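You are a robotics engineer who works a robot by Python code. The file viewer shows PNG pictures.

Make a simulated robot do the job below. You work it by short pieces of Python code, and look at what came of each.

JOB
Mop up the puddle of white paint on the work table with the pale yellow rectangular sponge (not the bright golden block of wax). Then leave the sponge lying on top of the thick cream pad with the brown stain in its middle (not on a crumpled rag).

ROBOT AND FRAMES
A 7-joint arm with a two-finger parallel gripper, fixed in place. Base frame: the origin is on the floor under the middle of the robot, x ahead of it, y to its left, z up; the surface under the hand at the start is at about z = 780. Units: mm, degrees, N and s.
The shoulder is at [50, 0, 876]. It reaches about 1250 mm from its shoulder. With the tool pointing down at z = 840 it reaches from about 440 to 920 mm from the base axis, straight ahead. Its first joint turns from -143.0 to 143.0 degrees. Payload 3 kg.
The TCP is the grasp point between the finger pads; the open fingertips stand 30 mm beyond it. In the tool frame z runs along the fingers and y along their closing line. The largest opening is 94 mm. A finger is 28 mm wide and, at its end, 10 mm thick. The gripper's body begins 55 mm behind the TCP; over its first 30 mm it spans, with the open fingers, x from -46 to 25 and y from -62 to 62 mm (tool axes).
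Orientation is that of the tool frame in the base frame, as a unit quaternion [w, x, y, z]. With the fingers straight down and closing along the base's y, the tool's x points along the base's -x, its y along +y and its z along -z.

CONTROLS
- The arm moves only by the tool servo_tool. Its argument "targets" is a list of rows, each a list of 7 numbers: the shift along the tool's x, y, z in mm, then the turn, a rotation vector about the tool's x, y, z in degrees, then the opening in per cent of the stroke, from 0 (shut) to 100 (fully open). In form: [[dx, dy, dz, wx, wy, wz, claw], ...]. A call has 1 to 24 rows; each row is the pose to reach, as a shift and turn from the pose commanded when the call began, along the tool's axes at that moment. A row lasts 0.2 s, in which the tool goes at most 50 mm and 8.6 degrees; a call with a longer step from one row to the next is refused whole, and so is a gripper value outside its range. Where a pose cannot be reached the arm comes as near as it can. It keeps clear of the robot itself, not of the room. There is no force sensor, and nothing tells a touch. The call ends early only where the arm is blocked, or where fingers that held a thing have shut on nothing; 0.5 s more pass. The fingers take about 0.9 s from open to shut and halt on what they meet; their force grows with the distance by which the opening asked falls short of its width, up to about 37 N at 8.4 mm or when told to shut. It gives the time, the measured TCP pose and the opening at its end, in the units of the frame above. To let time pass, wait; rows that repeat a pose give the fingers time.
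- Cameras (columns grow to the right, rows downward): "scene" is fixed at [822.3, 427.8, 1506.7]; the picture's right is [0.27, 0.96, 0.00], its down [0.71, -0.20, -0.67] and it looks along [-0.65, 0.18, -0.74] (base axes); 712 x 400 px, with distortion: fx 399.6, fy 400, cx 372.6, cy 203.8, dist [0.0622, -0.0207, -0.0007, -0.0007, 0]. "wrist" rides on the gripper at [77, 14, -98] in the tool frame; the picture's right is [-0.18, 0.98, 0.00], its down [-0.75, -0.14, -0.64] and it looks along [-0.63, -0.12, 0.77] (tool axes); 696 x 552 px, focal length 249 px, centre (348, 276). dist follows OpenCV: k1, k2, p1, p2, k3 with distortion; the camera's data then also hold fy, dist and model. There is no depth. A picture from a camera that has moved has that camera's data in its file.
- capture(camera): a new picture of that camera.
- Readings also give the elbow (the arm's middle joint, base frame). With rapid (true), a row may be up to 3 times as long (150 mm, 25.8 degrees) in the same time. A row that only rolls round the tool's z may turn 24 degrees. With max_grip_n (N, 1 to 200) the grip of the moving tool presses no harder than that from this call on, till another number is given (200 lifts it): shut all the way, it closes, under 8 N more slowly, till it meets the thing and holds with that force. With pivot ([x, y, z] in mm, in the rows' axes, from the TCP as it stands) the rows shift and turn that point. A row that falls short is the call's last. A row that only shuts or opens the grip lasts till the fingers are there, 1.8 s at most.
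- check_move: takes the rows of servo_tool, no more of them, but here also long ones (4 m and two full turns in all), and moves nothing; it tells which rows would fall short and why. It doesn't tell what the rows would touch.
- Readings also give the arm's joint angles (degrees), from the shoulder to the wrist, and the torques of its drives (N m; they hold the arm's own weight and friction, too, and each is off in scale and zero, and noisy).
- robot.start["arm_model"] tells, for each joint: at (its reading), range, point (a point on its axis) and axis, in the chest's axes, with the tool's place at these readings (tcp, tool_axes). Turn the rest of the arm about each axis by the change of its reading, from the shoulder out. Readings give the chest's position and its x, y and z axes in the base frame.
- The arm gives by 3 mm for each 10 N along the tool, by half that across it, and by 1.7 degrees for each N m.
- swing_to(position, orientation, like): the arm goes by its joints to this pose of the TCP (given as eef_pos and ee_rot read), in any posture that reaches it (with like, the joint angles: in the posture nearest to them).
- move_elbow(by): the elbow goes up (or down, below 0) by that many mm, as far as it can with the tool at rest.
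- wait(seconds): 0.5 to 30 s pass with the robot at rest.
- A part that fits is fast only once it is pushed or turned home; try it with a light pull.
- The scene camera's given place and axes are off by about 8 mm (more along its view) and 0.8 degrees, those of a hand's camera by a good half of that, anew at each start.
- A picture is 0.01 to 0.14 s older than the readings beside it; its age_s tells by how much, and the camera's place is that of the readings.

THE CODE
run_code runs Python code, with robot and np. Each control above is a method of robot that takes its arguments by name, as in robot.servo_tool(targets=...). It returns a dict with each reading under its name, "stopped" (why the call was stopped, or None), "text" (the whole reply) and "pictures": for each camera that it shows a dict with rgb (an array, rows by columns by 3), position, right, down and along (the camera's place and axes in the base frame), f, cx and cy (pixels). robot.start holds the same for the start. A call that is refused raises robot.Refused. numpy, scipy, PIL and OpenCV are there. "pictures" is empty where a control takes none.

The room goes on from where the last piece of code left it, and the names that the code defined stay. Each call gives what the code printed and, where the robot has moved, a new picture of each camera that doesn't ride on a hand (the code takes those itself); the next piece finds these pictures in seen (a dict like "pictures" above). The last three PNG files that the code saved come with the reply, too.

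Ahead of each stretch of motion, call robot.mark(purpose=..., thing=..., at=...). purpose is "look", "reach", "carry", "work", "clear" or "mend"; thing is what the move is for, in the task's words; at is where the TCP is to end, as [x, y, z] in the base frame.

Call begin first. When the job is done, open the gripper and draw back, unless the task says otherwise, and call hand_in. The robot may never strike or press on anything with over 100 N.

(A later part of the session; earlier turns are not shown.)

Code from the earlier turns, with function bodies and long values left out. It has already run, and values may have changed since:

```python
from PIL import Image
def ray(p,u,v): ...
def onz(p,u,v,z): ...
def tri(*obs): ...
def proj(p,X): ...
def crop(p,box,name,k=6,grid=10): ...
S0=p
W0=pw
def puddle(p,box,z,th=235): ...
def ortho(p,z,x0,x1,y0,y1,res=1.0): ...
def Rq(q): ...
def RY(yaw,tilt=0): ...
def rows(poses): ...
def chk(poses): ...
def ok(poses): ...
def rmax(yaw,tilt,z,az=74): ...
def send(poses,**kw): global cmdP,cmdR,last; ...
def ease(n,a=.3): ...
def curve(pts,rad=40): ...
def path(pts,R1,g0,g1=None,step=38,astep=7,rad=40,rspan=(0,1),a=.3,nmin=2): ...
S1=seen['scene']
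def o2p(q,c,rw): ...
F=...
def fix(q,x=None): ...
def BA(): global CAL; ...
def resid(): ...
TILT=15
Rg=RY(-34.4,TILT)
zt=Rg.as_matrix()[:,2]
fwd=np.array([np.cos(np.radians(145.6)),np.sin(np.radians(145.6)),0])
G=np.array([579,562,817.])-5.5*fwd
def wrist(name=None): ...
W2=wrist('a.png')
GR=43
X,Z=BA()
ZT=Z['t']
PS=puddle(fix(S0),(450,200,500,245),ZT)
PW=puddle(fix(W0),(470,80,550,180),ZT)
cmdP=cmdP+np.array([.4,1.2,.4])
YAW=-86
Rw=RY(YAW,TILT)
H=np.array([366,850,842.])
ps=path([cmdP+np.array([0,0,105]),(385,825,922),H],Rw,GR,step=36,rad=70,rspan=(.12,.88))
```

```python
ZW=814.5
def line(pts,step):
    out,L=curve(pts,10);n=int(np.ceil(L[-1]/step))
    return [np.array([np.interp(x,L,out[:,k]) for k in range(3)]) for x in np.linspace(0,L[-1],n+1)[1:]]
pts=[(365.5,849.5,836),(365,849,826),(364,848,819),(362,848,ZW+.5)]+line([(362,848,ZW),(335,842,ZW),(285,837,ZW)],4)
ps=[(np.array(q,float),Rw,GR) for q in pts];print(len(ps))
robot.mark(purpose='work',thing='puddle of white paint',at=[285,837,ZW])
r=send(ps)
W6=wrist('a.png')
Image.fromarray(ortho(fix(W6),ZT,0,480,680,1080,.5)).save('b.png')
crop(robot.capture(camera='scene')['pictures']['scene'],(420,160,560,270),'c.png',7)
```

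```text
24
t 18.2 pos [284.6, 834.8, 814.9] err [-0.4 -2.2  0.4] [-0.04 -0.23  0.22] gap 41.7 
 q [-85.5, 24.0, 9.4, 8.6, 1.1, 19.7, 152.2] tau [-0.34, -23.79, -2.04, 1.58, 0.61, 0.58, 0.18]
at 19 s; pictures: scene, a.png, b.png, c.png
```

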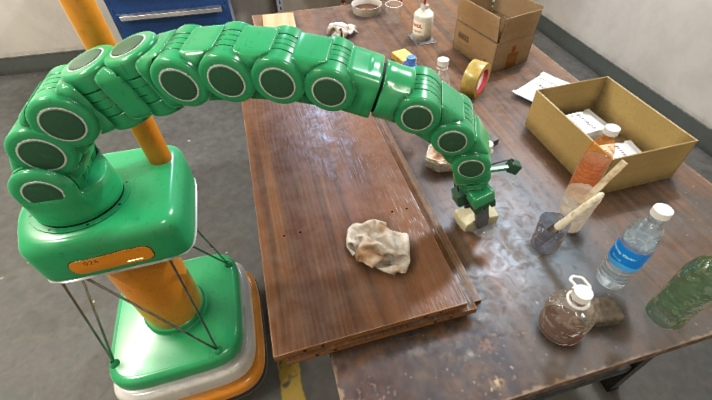

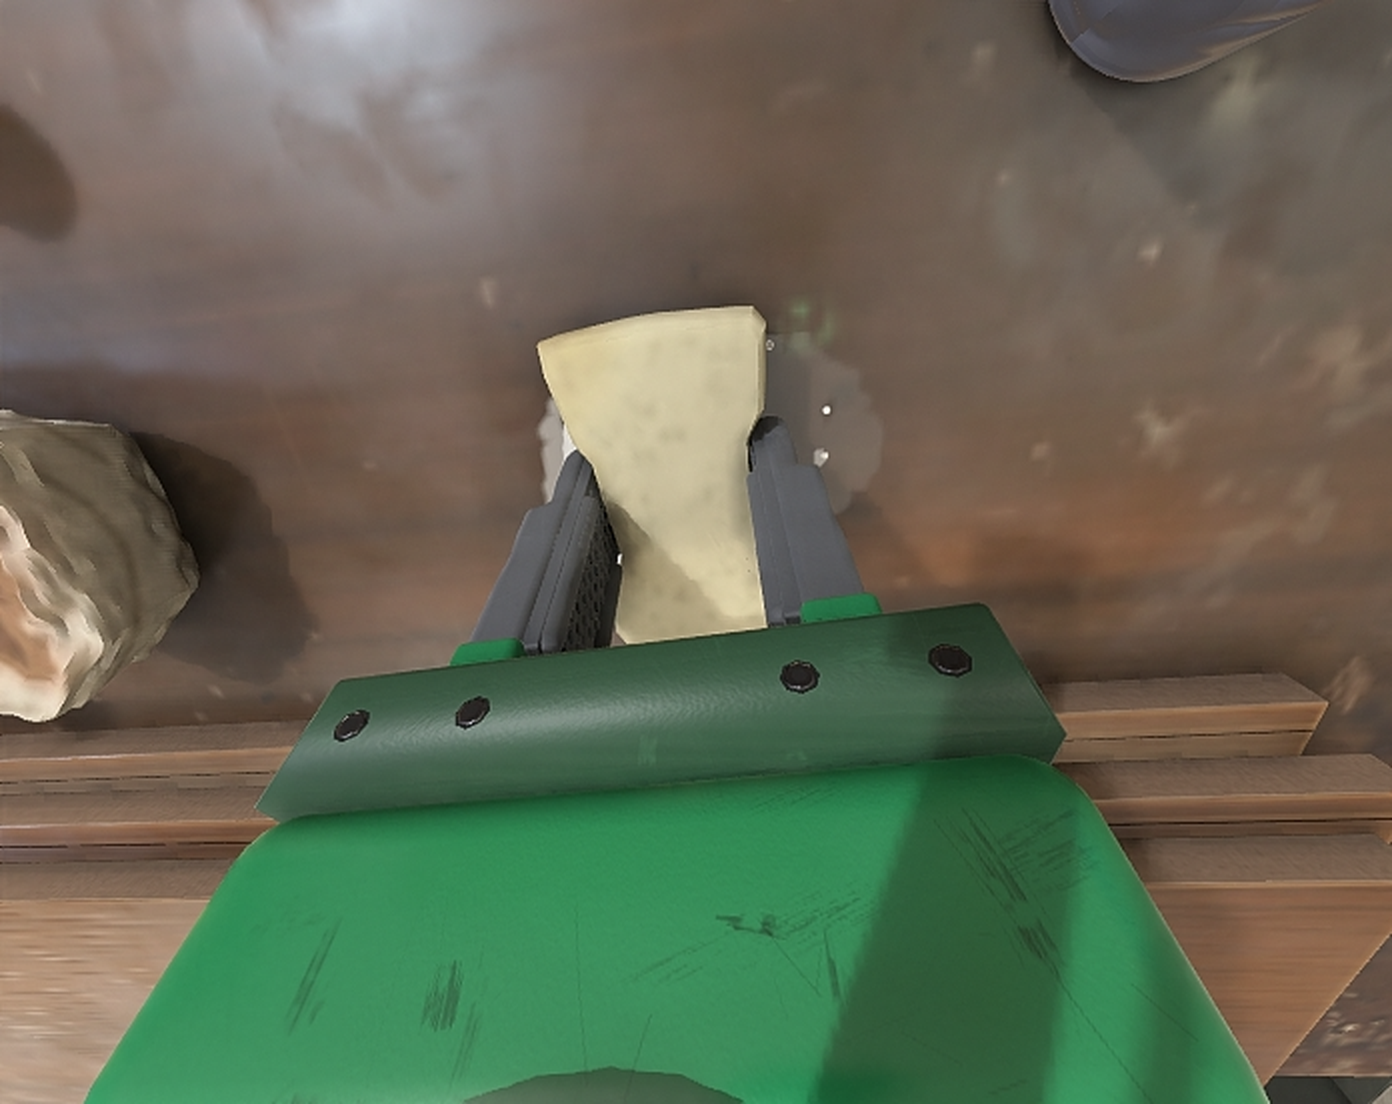

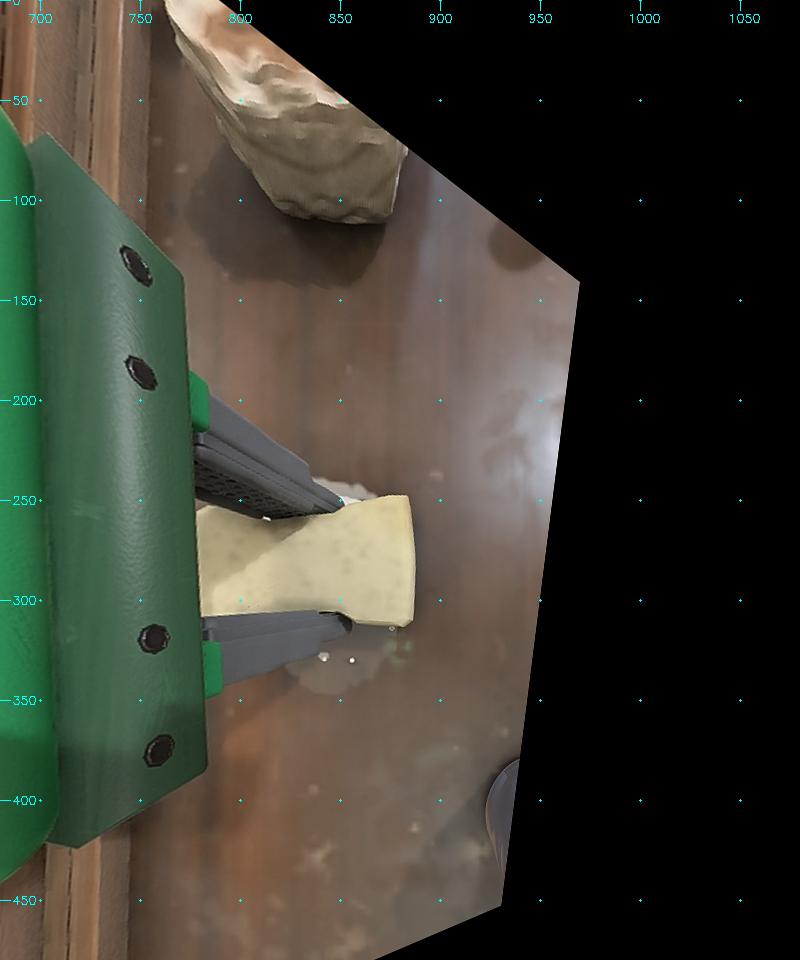

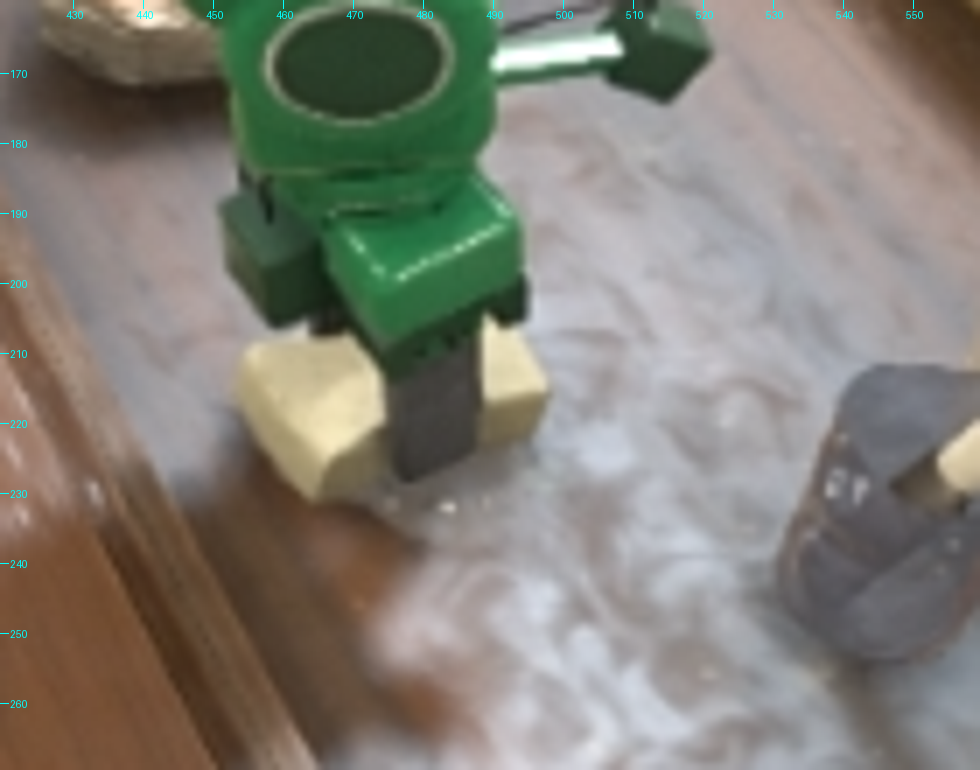

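```python
pts=line([cmdP,(250,837,ZW),(220,834,ZW)],4)
ps=[(np.array(q,float),Rw,GR) for q in pts];print(len(ps))
robot.mark(purpose='work',thing='puddle of white paint',at=[220,834,ZW])
r=send(ps)
W7=wrist('a.png')
Image.fromarray(ortho(fix(W7),ZT,160,400,740,940,.25)).save('b.png')
crop(robot.capture(camera='scene')['pictures']['scene'],(420,160,560,270),'c.png',7)
```

```text
17
t 22.8 pos [220.1, 833.6, 814.9] err [ 0.1 -0.4  0.4] [ 0.05 -0.14  0.15] gap 41.7 
 q [-87.1, 22.6, 7.6, 11.0, -0.3, 17.8, 158.3] tau [-0.62, -23.76, -1.86, 0.37, 0.52, 0.78, 0.19]
at 23 s; pictures: scene, a.png, b.png, c.png
```

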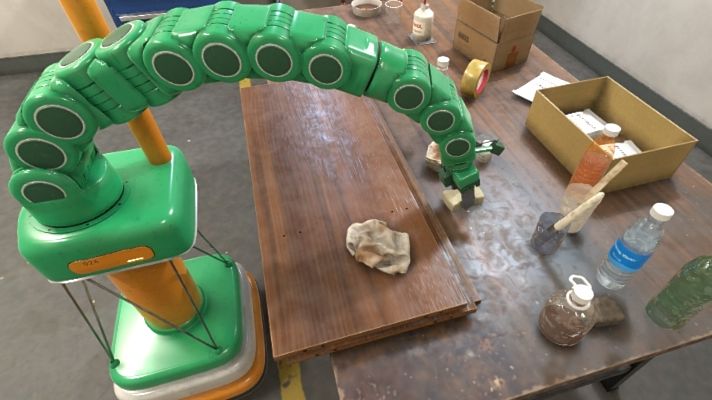

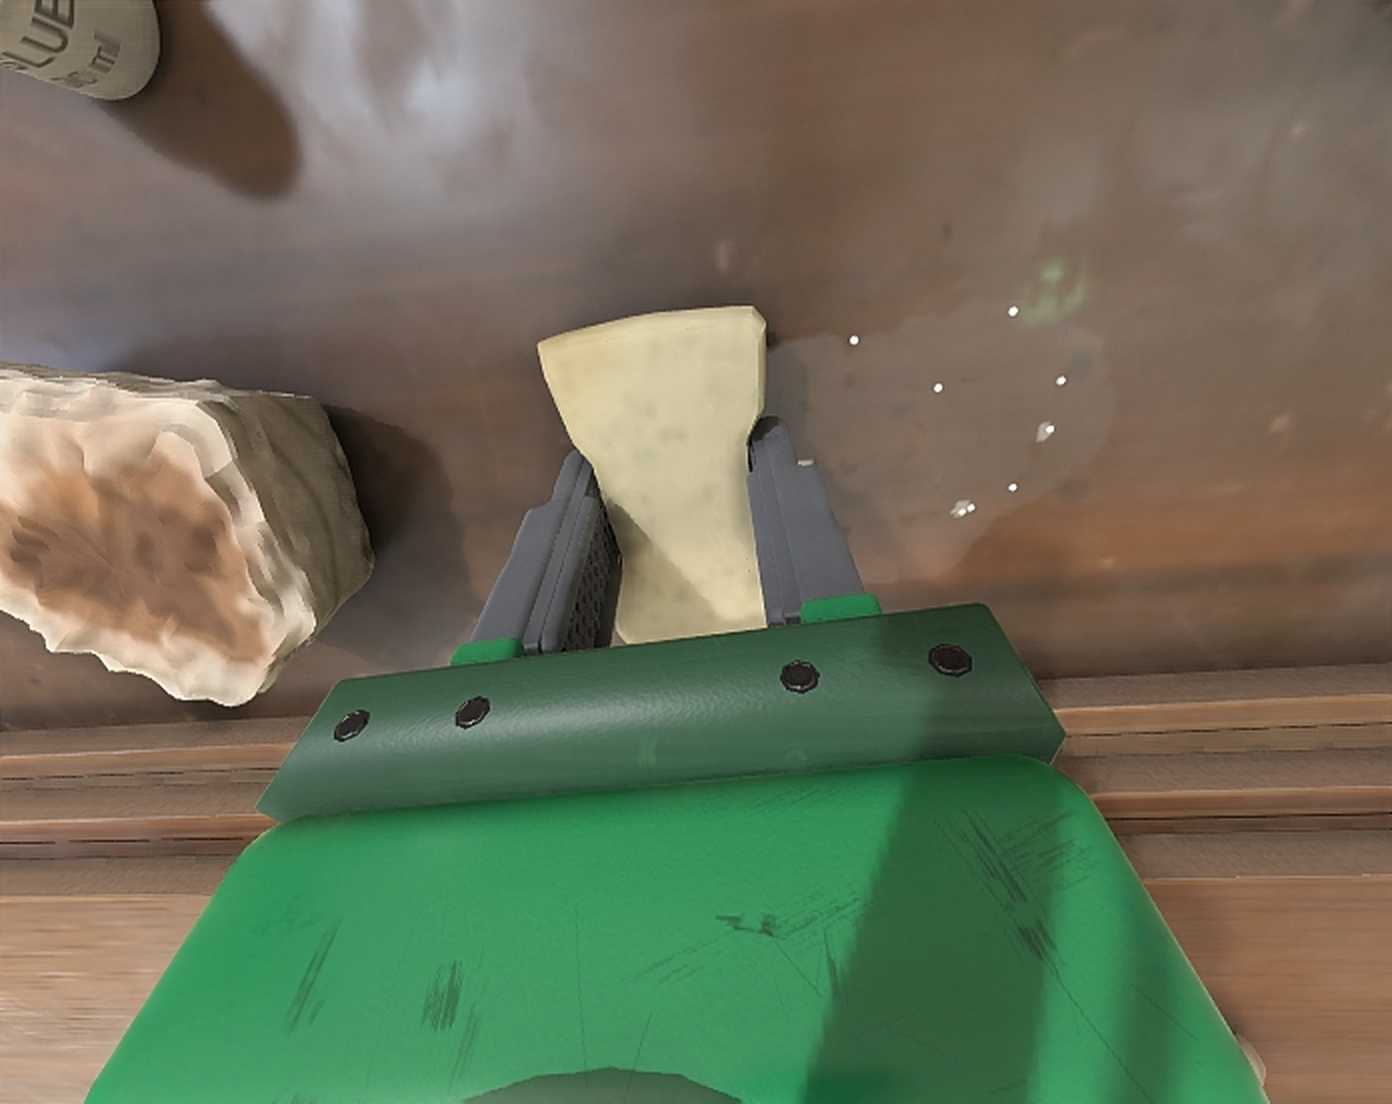

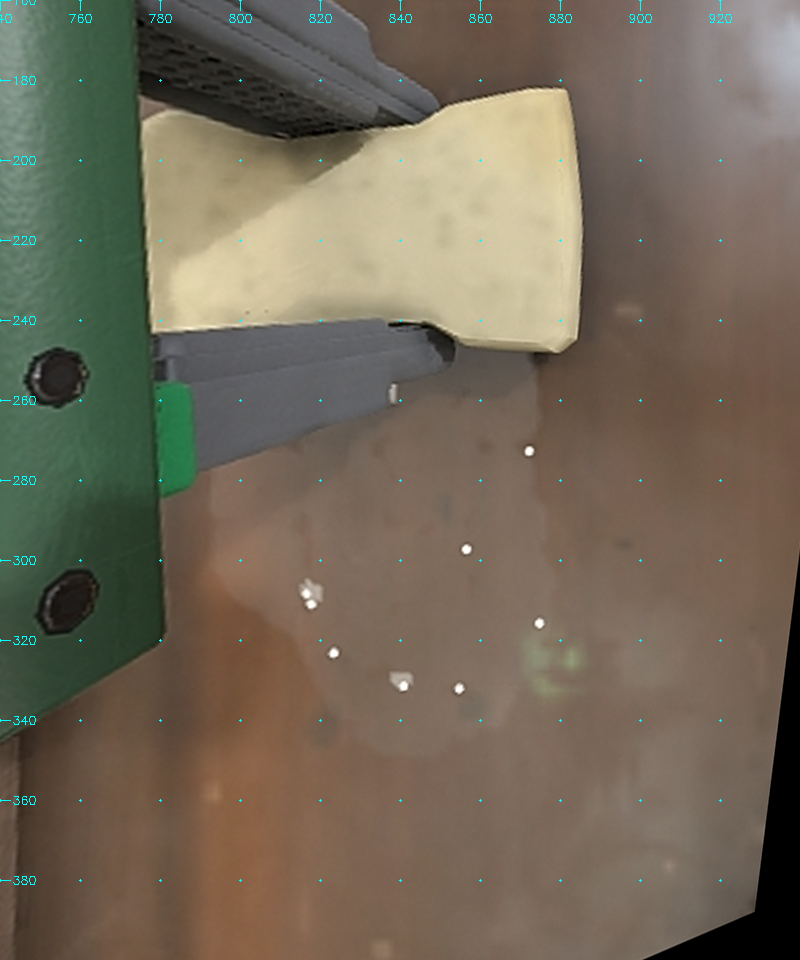

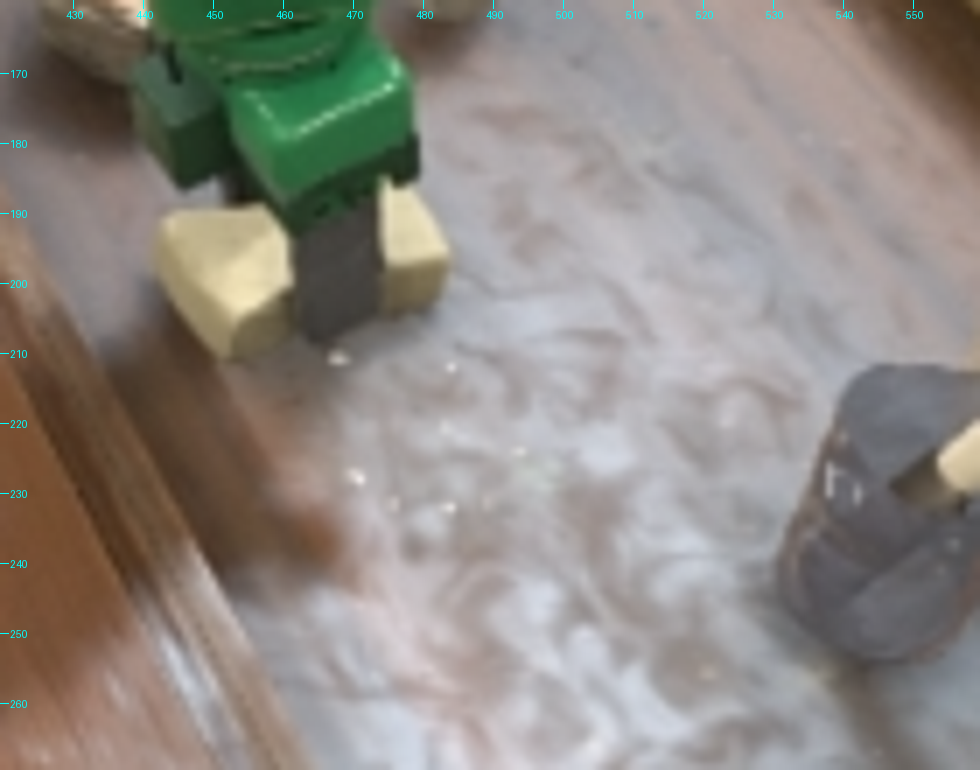

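```python
pts=line([cmdP,(260,838,ZW-.5),(355,841,ZW-.5)],5.7)
ps=[(np.array(q,float),Rw,GR) for q in pts];print(len(ps))
robot.mark(purpose='work',thing='puddle of white paint',at=[355,841,ZW-.5])
r=send(ps)
W8=wrist('a.png')
Image.fromarray(ortho(fix(W8),ZT,160,400,740,940,.25)).save('b.png')
crop(robot.capture(camera='scene')['pictures']['scene'],(420,160,560,270),'c.png',7)
```

```text
24
t 28.4 pos [355.8, 840.0, 814.2] err [ 0.8 -1.   0.2] [0.04 0.19 0.19] gap 41.7 
 q [-83.1, 26.5, 10.6, 4.5, 4.5, 23.1, 146.5] tau [0.95, -19.67, 1.56, -0.79, -0.27, 0.23, 0.08]
at 29 s; pictures: scene, a.png, b.png, c.png
```

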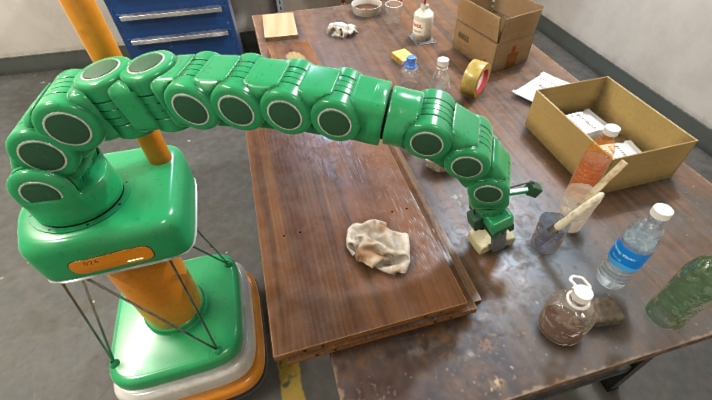

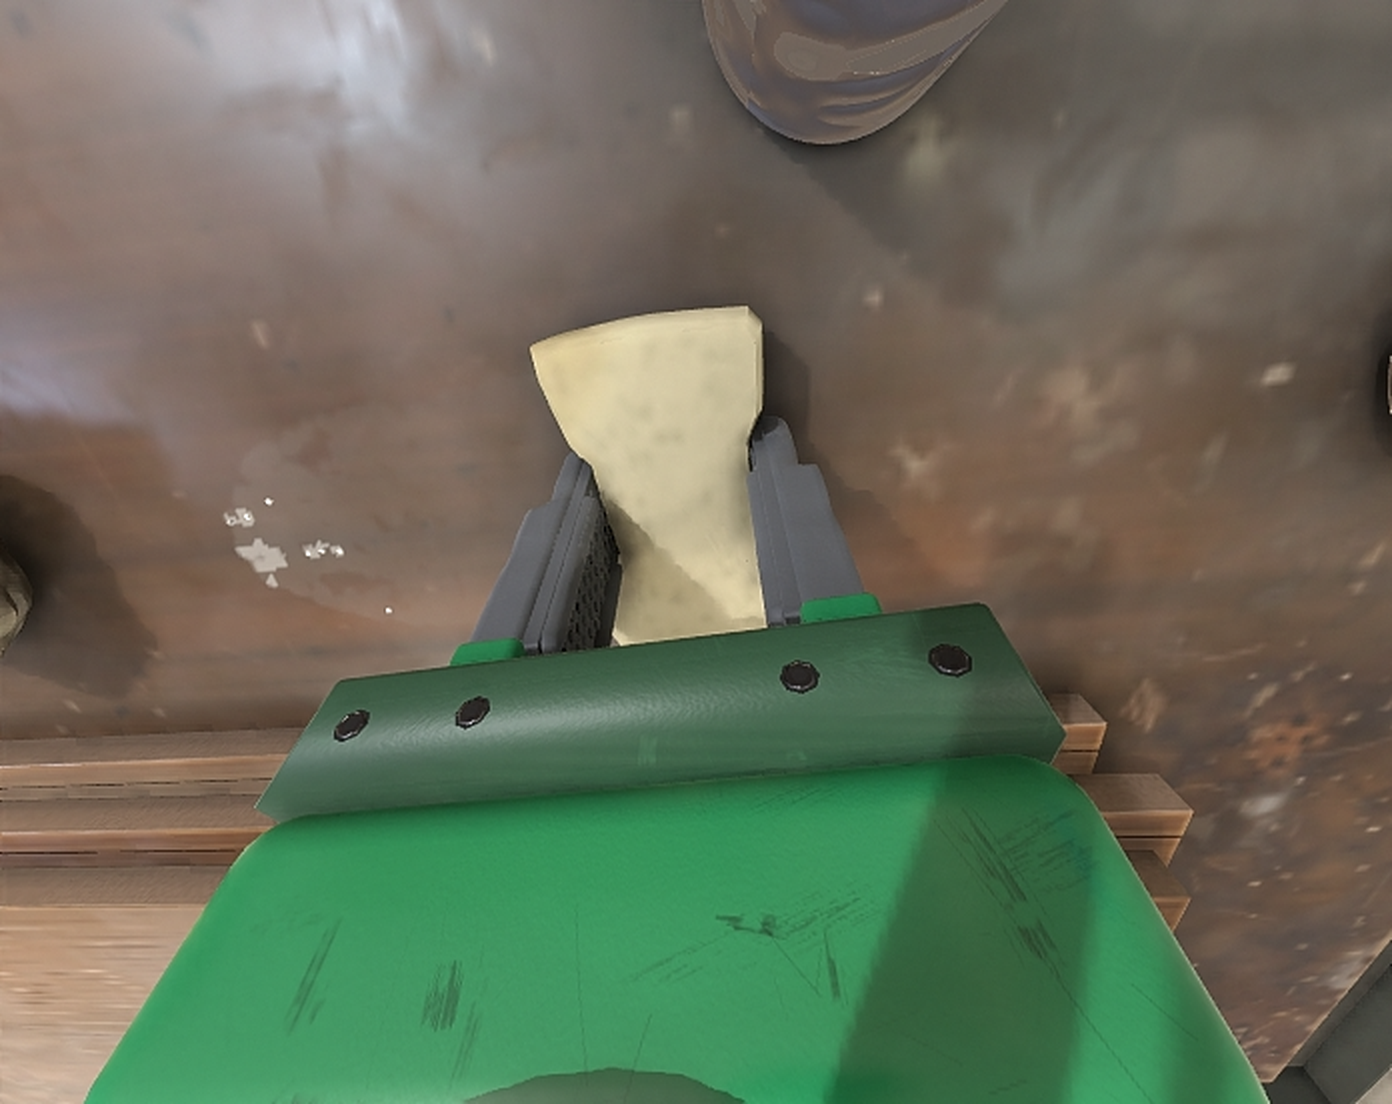

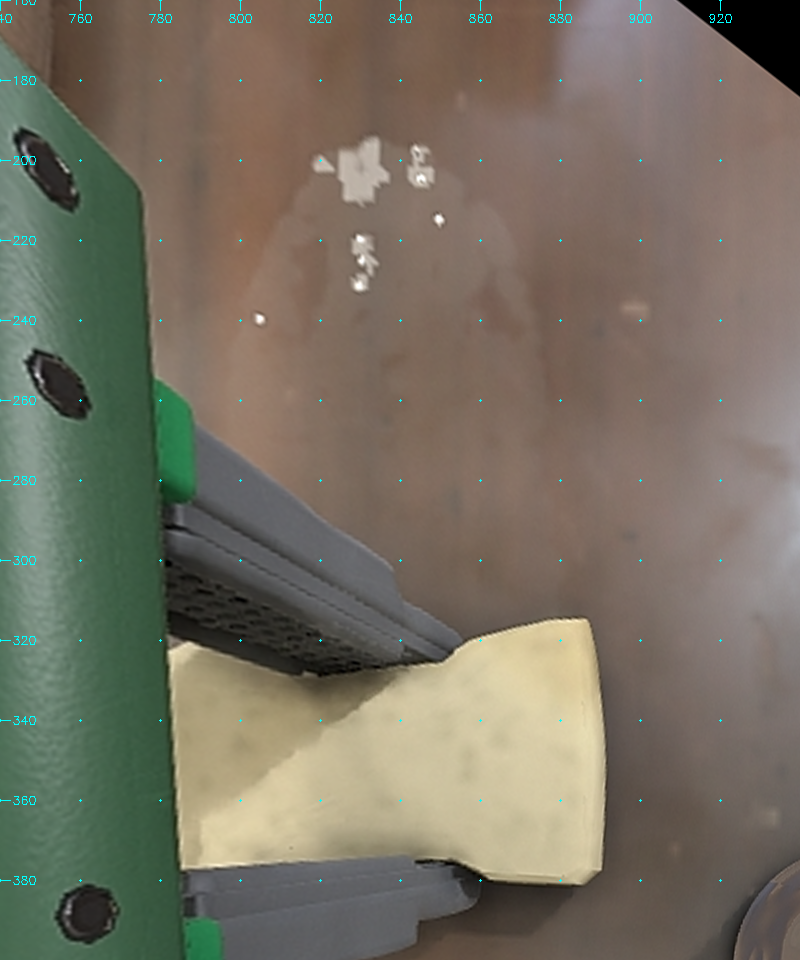

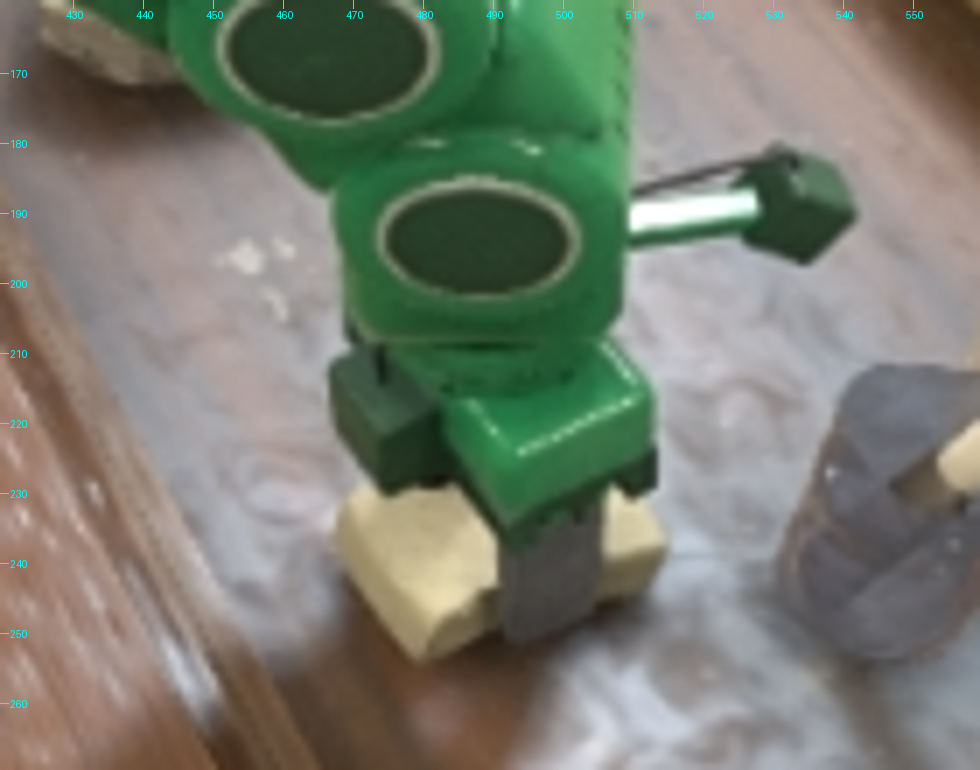

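```python
crop(W7,(0,160,220,380),'a.png',5,20)
crop(S1,(415,128,475,180),'b.png',16,5)
ims=[]
for z in (805,815,825):
    ims.append(np.hstack([ortho(fix(q),z,0,150,770,930,.4) for q in (S1,W6,W7)]))
Image.fromarray(np.vstack(ims)).save('c.png')
```

```text
at 29 s; pictures: a.png, b.png, c.png
```

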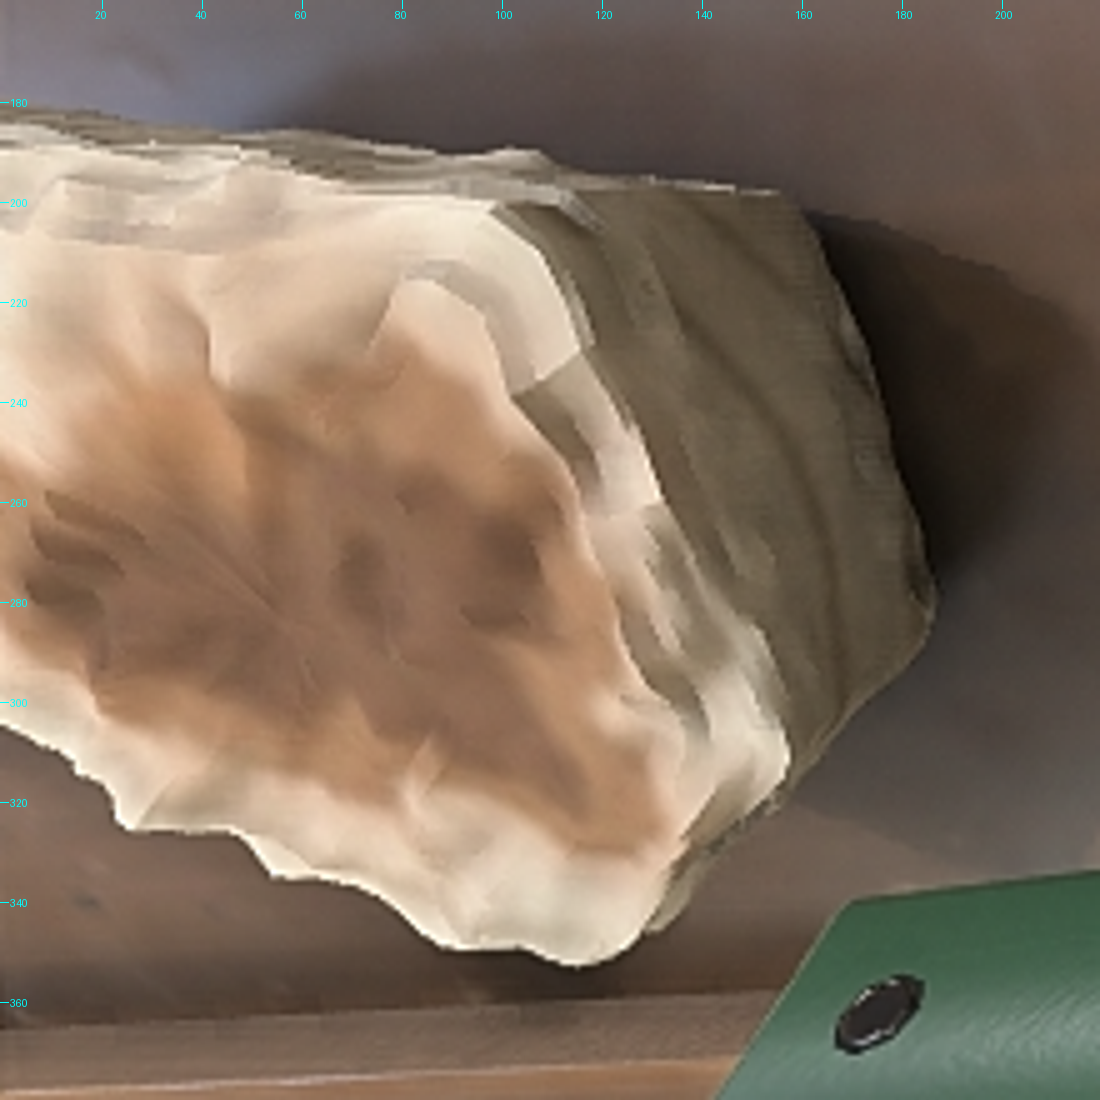

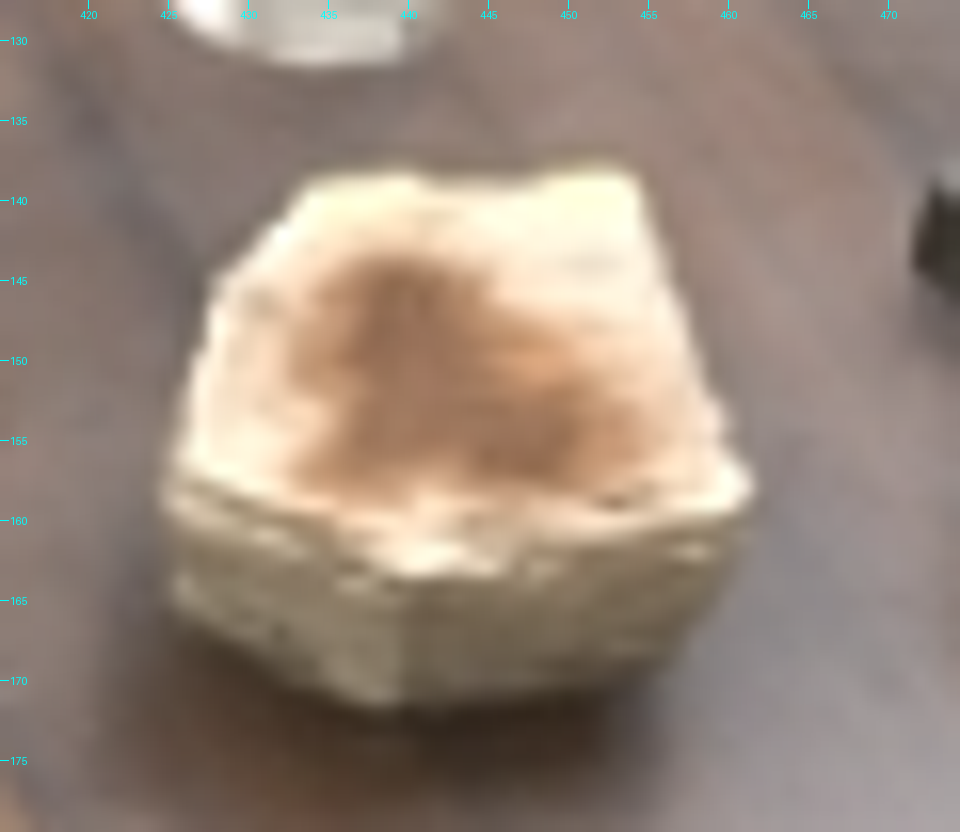

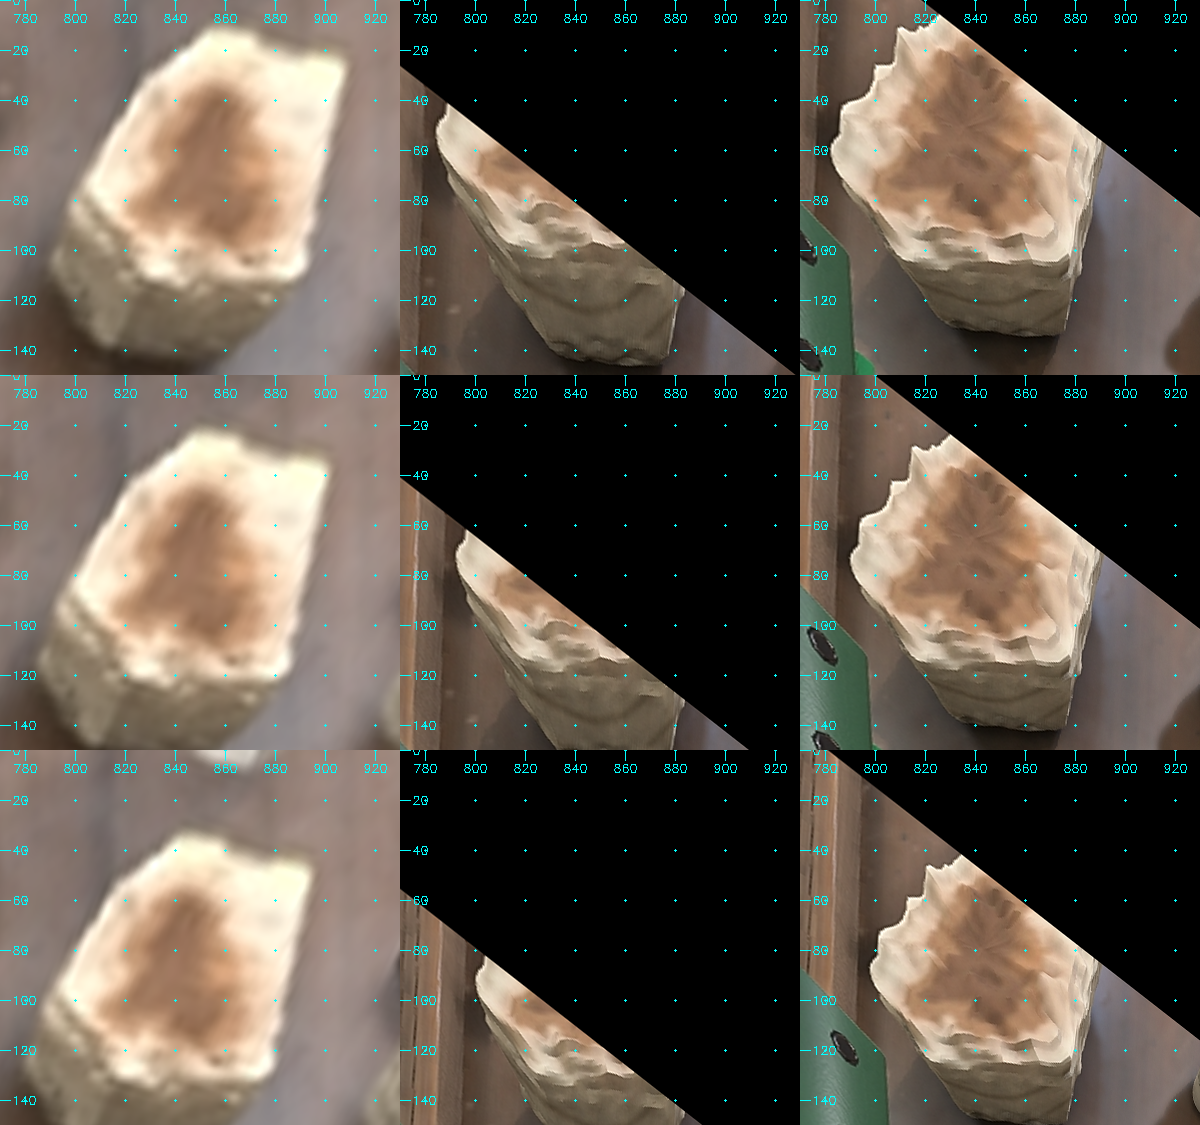

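```python
z=ZW-.5
pts=[(349,840,z),(338,838,z),(323,836,z),(306,834,z),(289,832,z),(274,831,z),(262,830,z),(253,830,z),(246,830,z)]+line([(246,830,z),(176,829,z)],4.7)
ps=[(np.array(q,float),Rw,GR) for q in pts];print(len(ps),ok(ps))
robot.mark(purpose='work',thing='puddle of white paint',at=[176,829,z])
if ok(ps):
    r=send(ps)
    W9=wrist('a.png')
    Image.fromarray(ortho(fix(W9),ZT,120,400,740,940,.25)).save('b.png')
    crop(robot.capture(camera='scene')['pictures']['scene'],(420,150,560,270),'c.png',7)
```

```text
24 True
t 33.9 pos [176.2, 828.2, 812.7] err [ 0.2 -0.8 -1.3] [-0.03 -0.22  0.14] gap 42.1 
 q [-87.7, 21.8, 5.9, 12.5, -0.7, 16.6, 162.5] tau [-0.85, -19.89, -2.1, 3.33, 0.8, 0.85, 0.13]
at 34 s; pictures: scene, a.png, b.png, c.png
```

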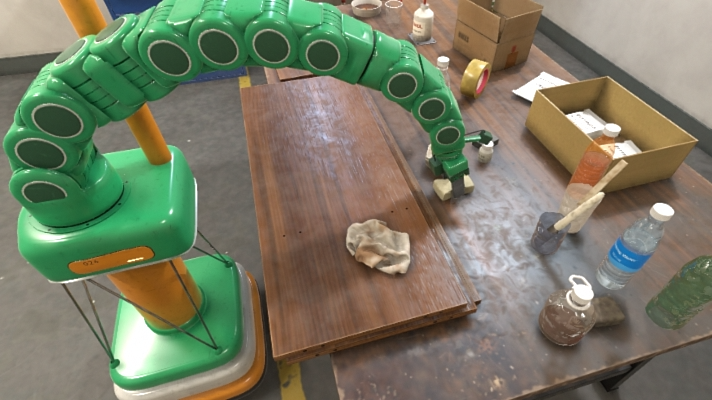

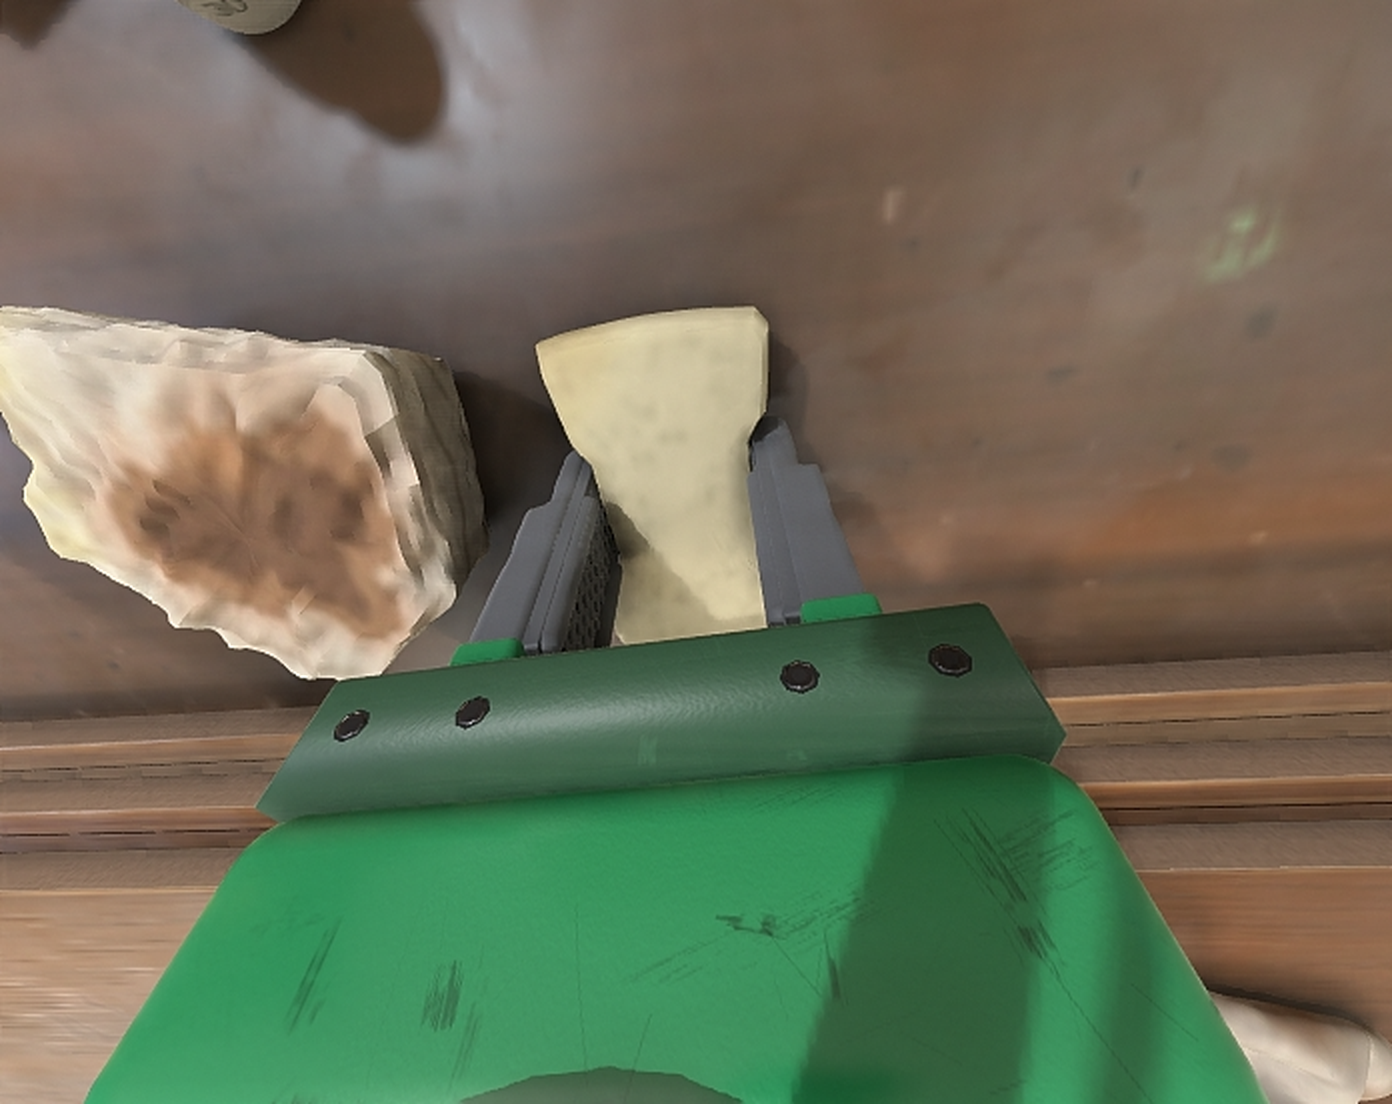

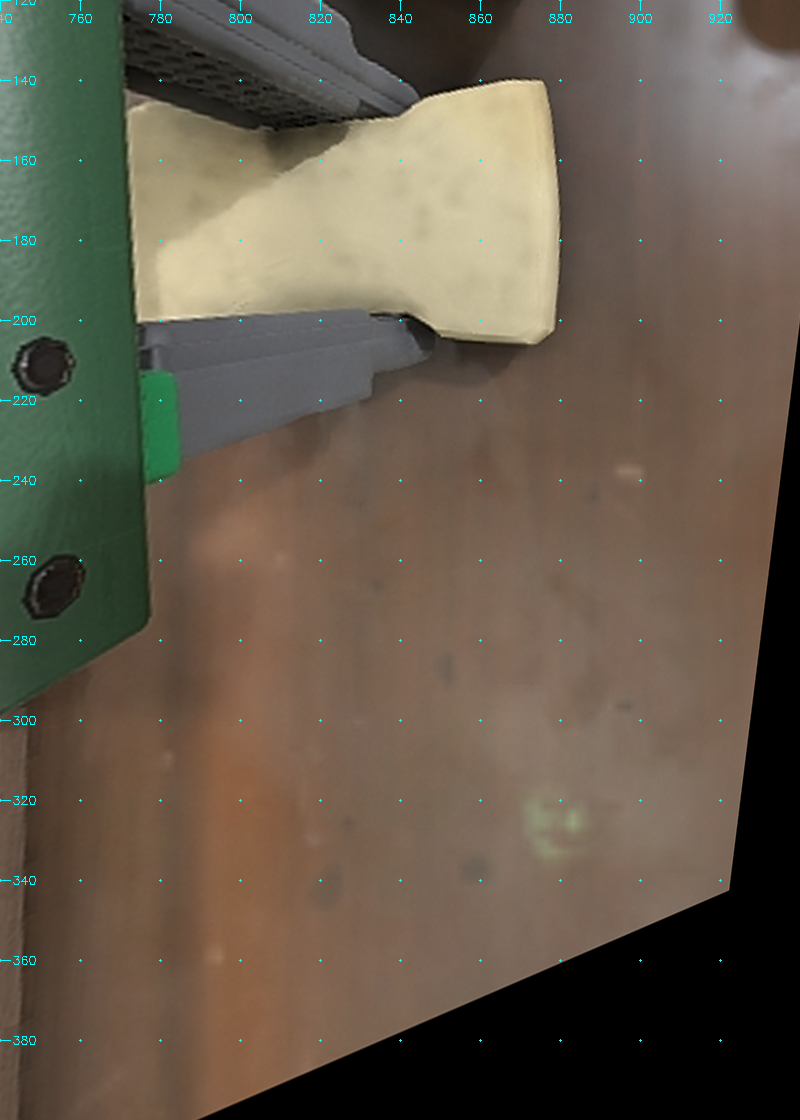

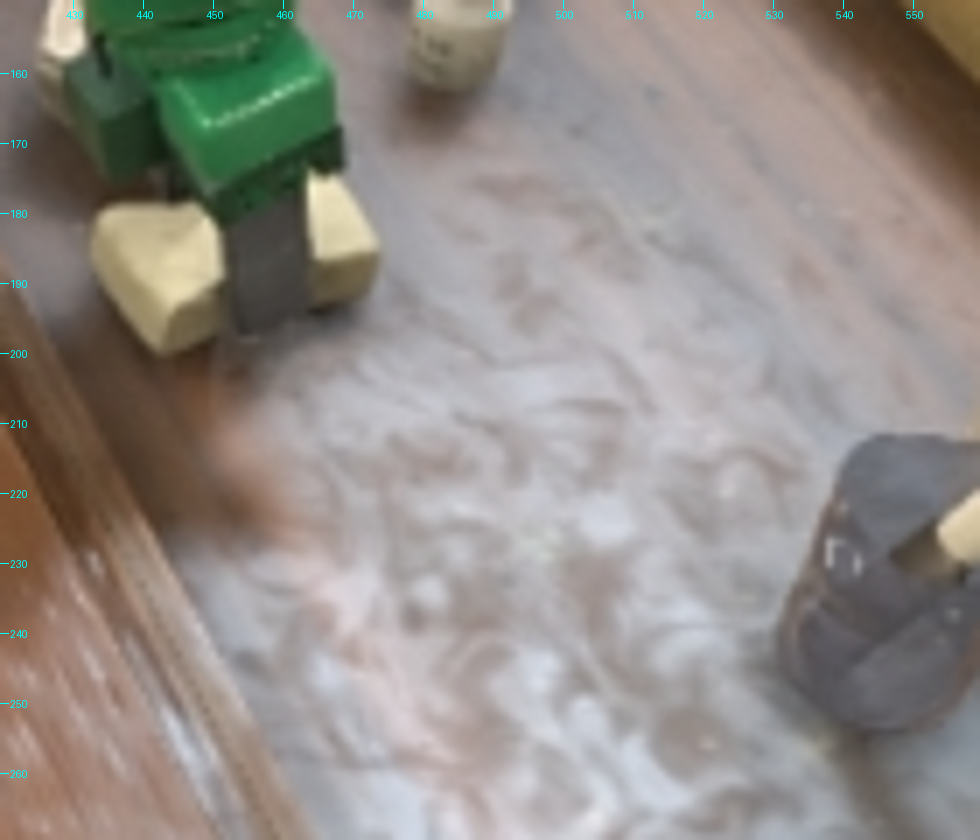

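```python
w7,w9,s1=fix(W7),fix(W9),fix(S1)
print(tri((w7,25.5,325.5),(w9,87,313.5)),tri((w7,54.5,335),(w9,115,323.5)),tri((w7,58,283),(w9,123.5,267.5)),tri((w7,102,239),(w9,181.5,218)),tri((w7,132,260),(w9,208,241.5)),tri((w7,98,201),(w9,182,175)))
ims=[]
for z in (812,818,824):
    ims.append(np.hstack([ortho(q,z,0,150,770,930,.4) for q in (s1,w7,w9)]))
Image.fromarray(np.vstack(ims)).save('c.png')
print(onz(s1,434,126,ZT))
```

```text
(array([ 49.5, 821.5, 826.7]), [0.1, 0.1]) (array([ 57. , 812.4, 823.7]), [0.3, 0.3]) (array([ 74. , 841.4, 820.2]), [0.2, 0.2]) (array([116. , 862.3, 825.5]), [0.1, 0.1]) (array([121.3, 850.2, 821.9]), [0.2, 0.2]) (array([122.4, 878.3, 824.8]), [0.2, 0.2])
[-78.45896097 895.44032807 776.56531188]
at 34 s; pictures: c.png
```

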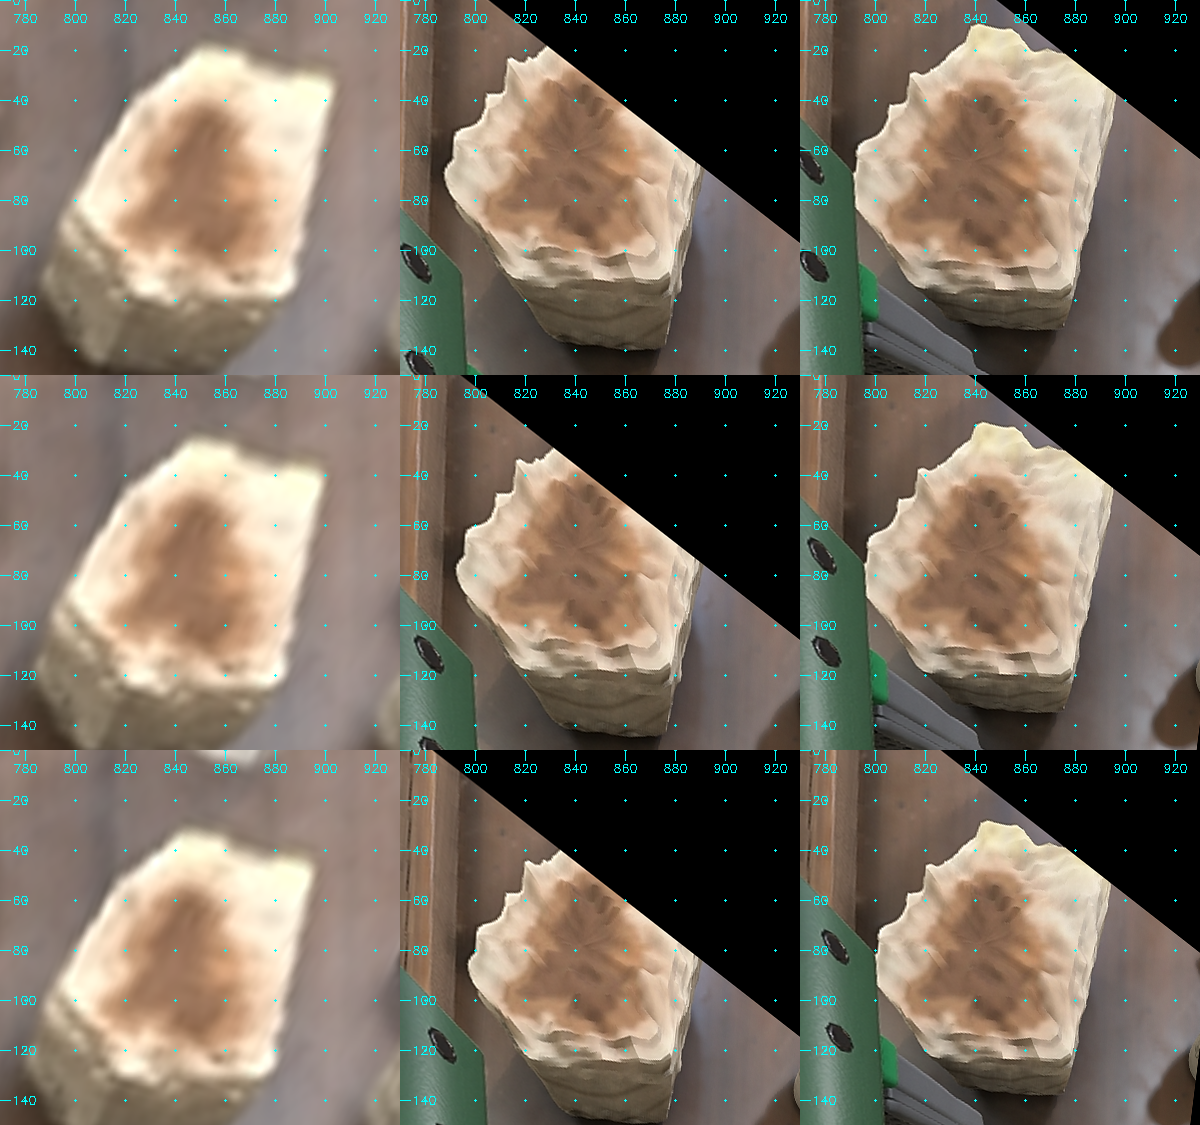

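```python
Rp=RY(-76,TILT);PL=np.array([81.5,841,863.5])
ps=path([(172,830,897),(81.5,841,897),(81.5,841,880)],Rp,GR,step=24,rad=30,rspan=(.25,.95))
print(np.array([q[0] for q in ps]).round(),ok(ps+[(PL,Rp,GR)]))
robot.mark(purpose='carry',thing='sponge onto the thick cream pad',at=PL.tolist())
if ok(ps):
    r=send(ps)
    W10=wrist('a.png')
    Image.fromarray(np.hstack([ortho(fix(W10),ZT,120,400,740,940,.25),ortho(fix(W10),823,-40,240,740,940,.25)])).save('b.png')
    crop(robot.capture(camera='scene')['pictures']['scene'],(400,110,540,270),'c.png',7)
```

```text
[[176. 829. 820.]
 [175. 829. 833.]
 [174. 829. 855.]
 [172. 830. 878.]
 [157. 832. 895.]
 [134. 835. 897.]
 [110. 838. 897.]
 [ 89. 840. 895.]
 [ 82. 841. 886.]
 [ 82. 841. 880.]] True
t 36.4 pos [83.0, 840.1, 879.0] err [ 1.5 -0.9 -1. ] [ 0.06 -0.02 -0.08] gap 41.6 
 q [-89.3, 20.6, 2.3, 11.7, 3.1, 19.0, 159.8] tau [-0.15, -31.73, -0.44, -4.35, 0.48, -0.35, 0.2]
at 36 s; pictures: scene, a.png, b.png, c.png
```

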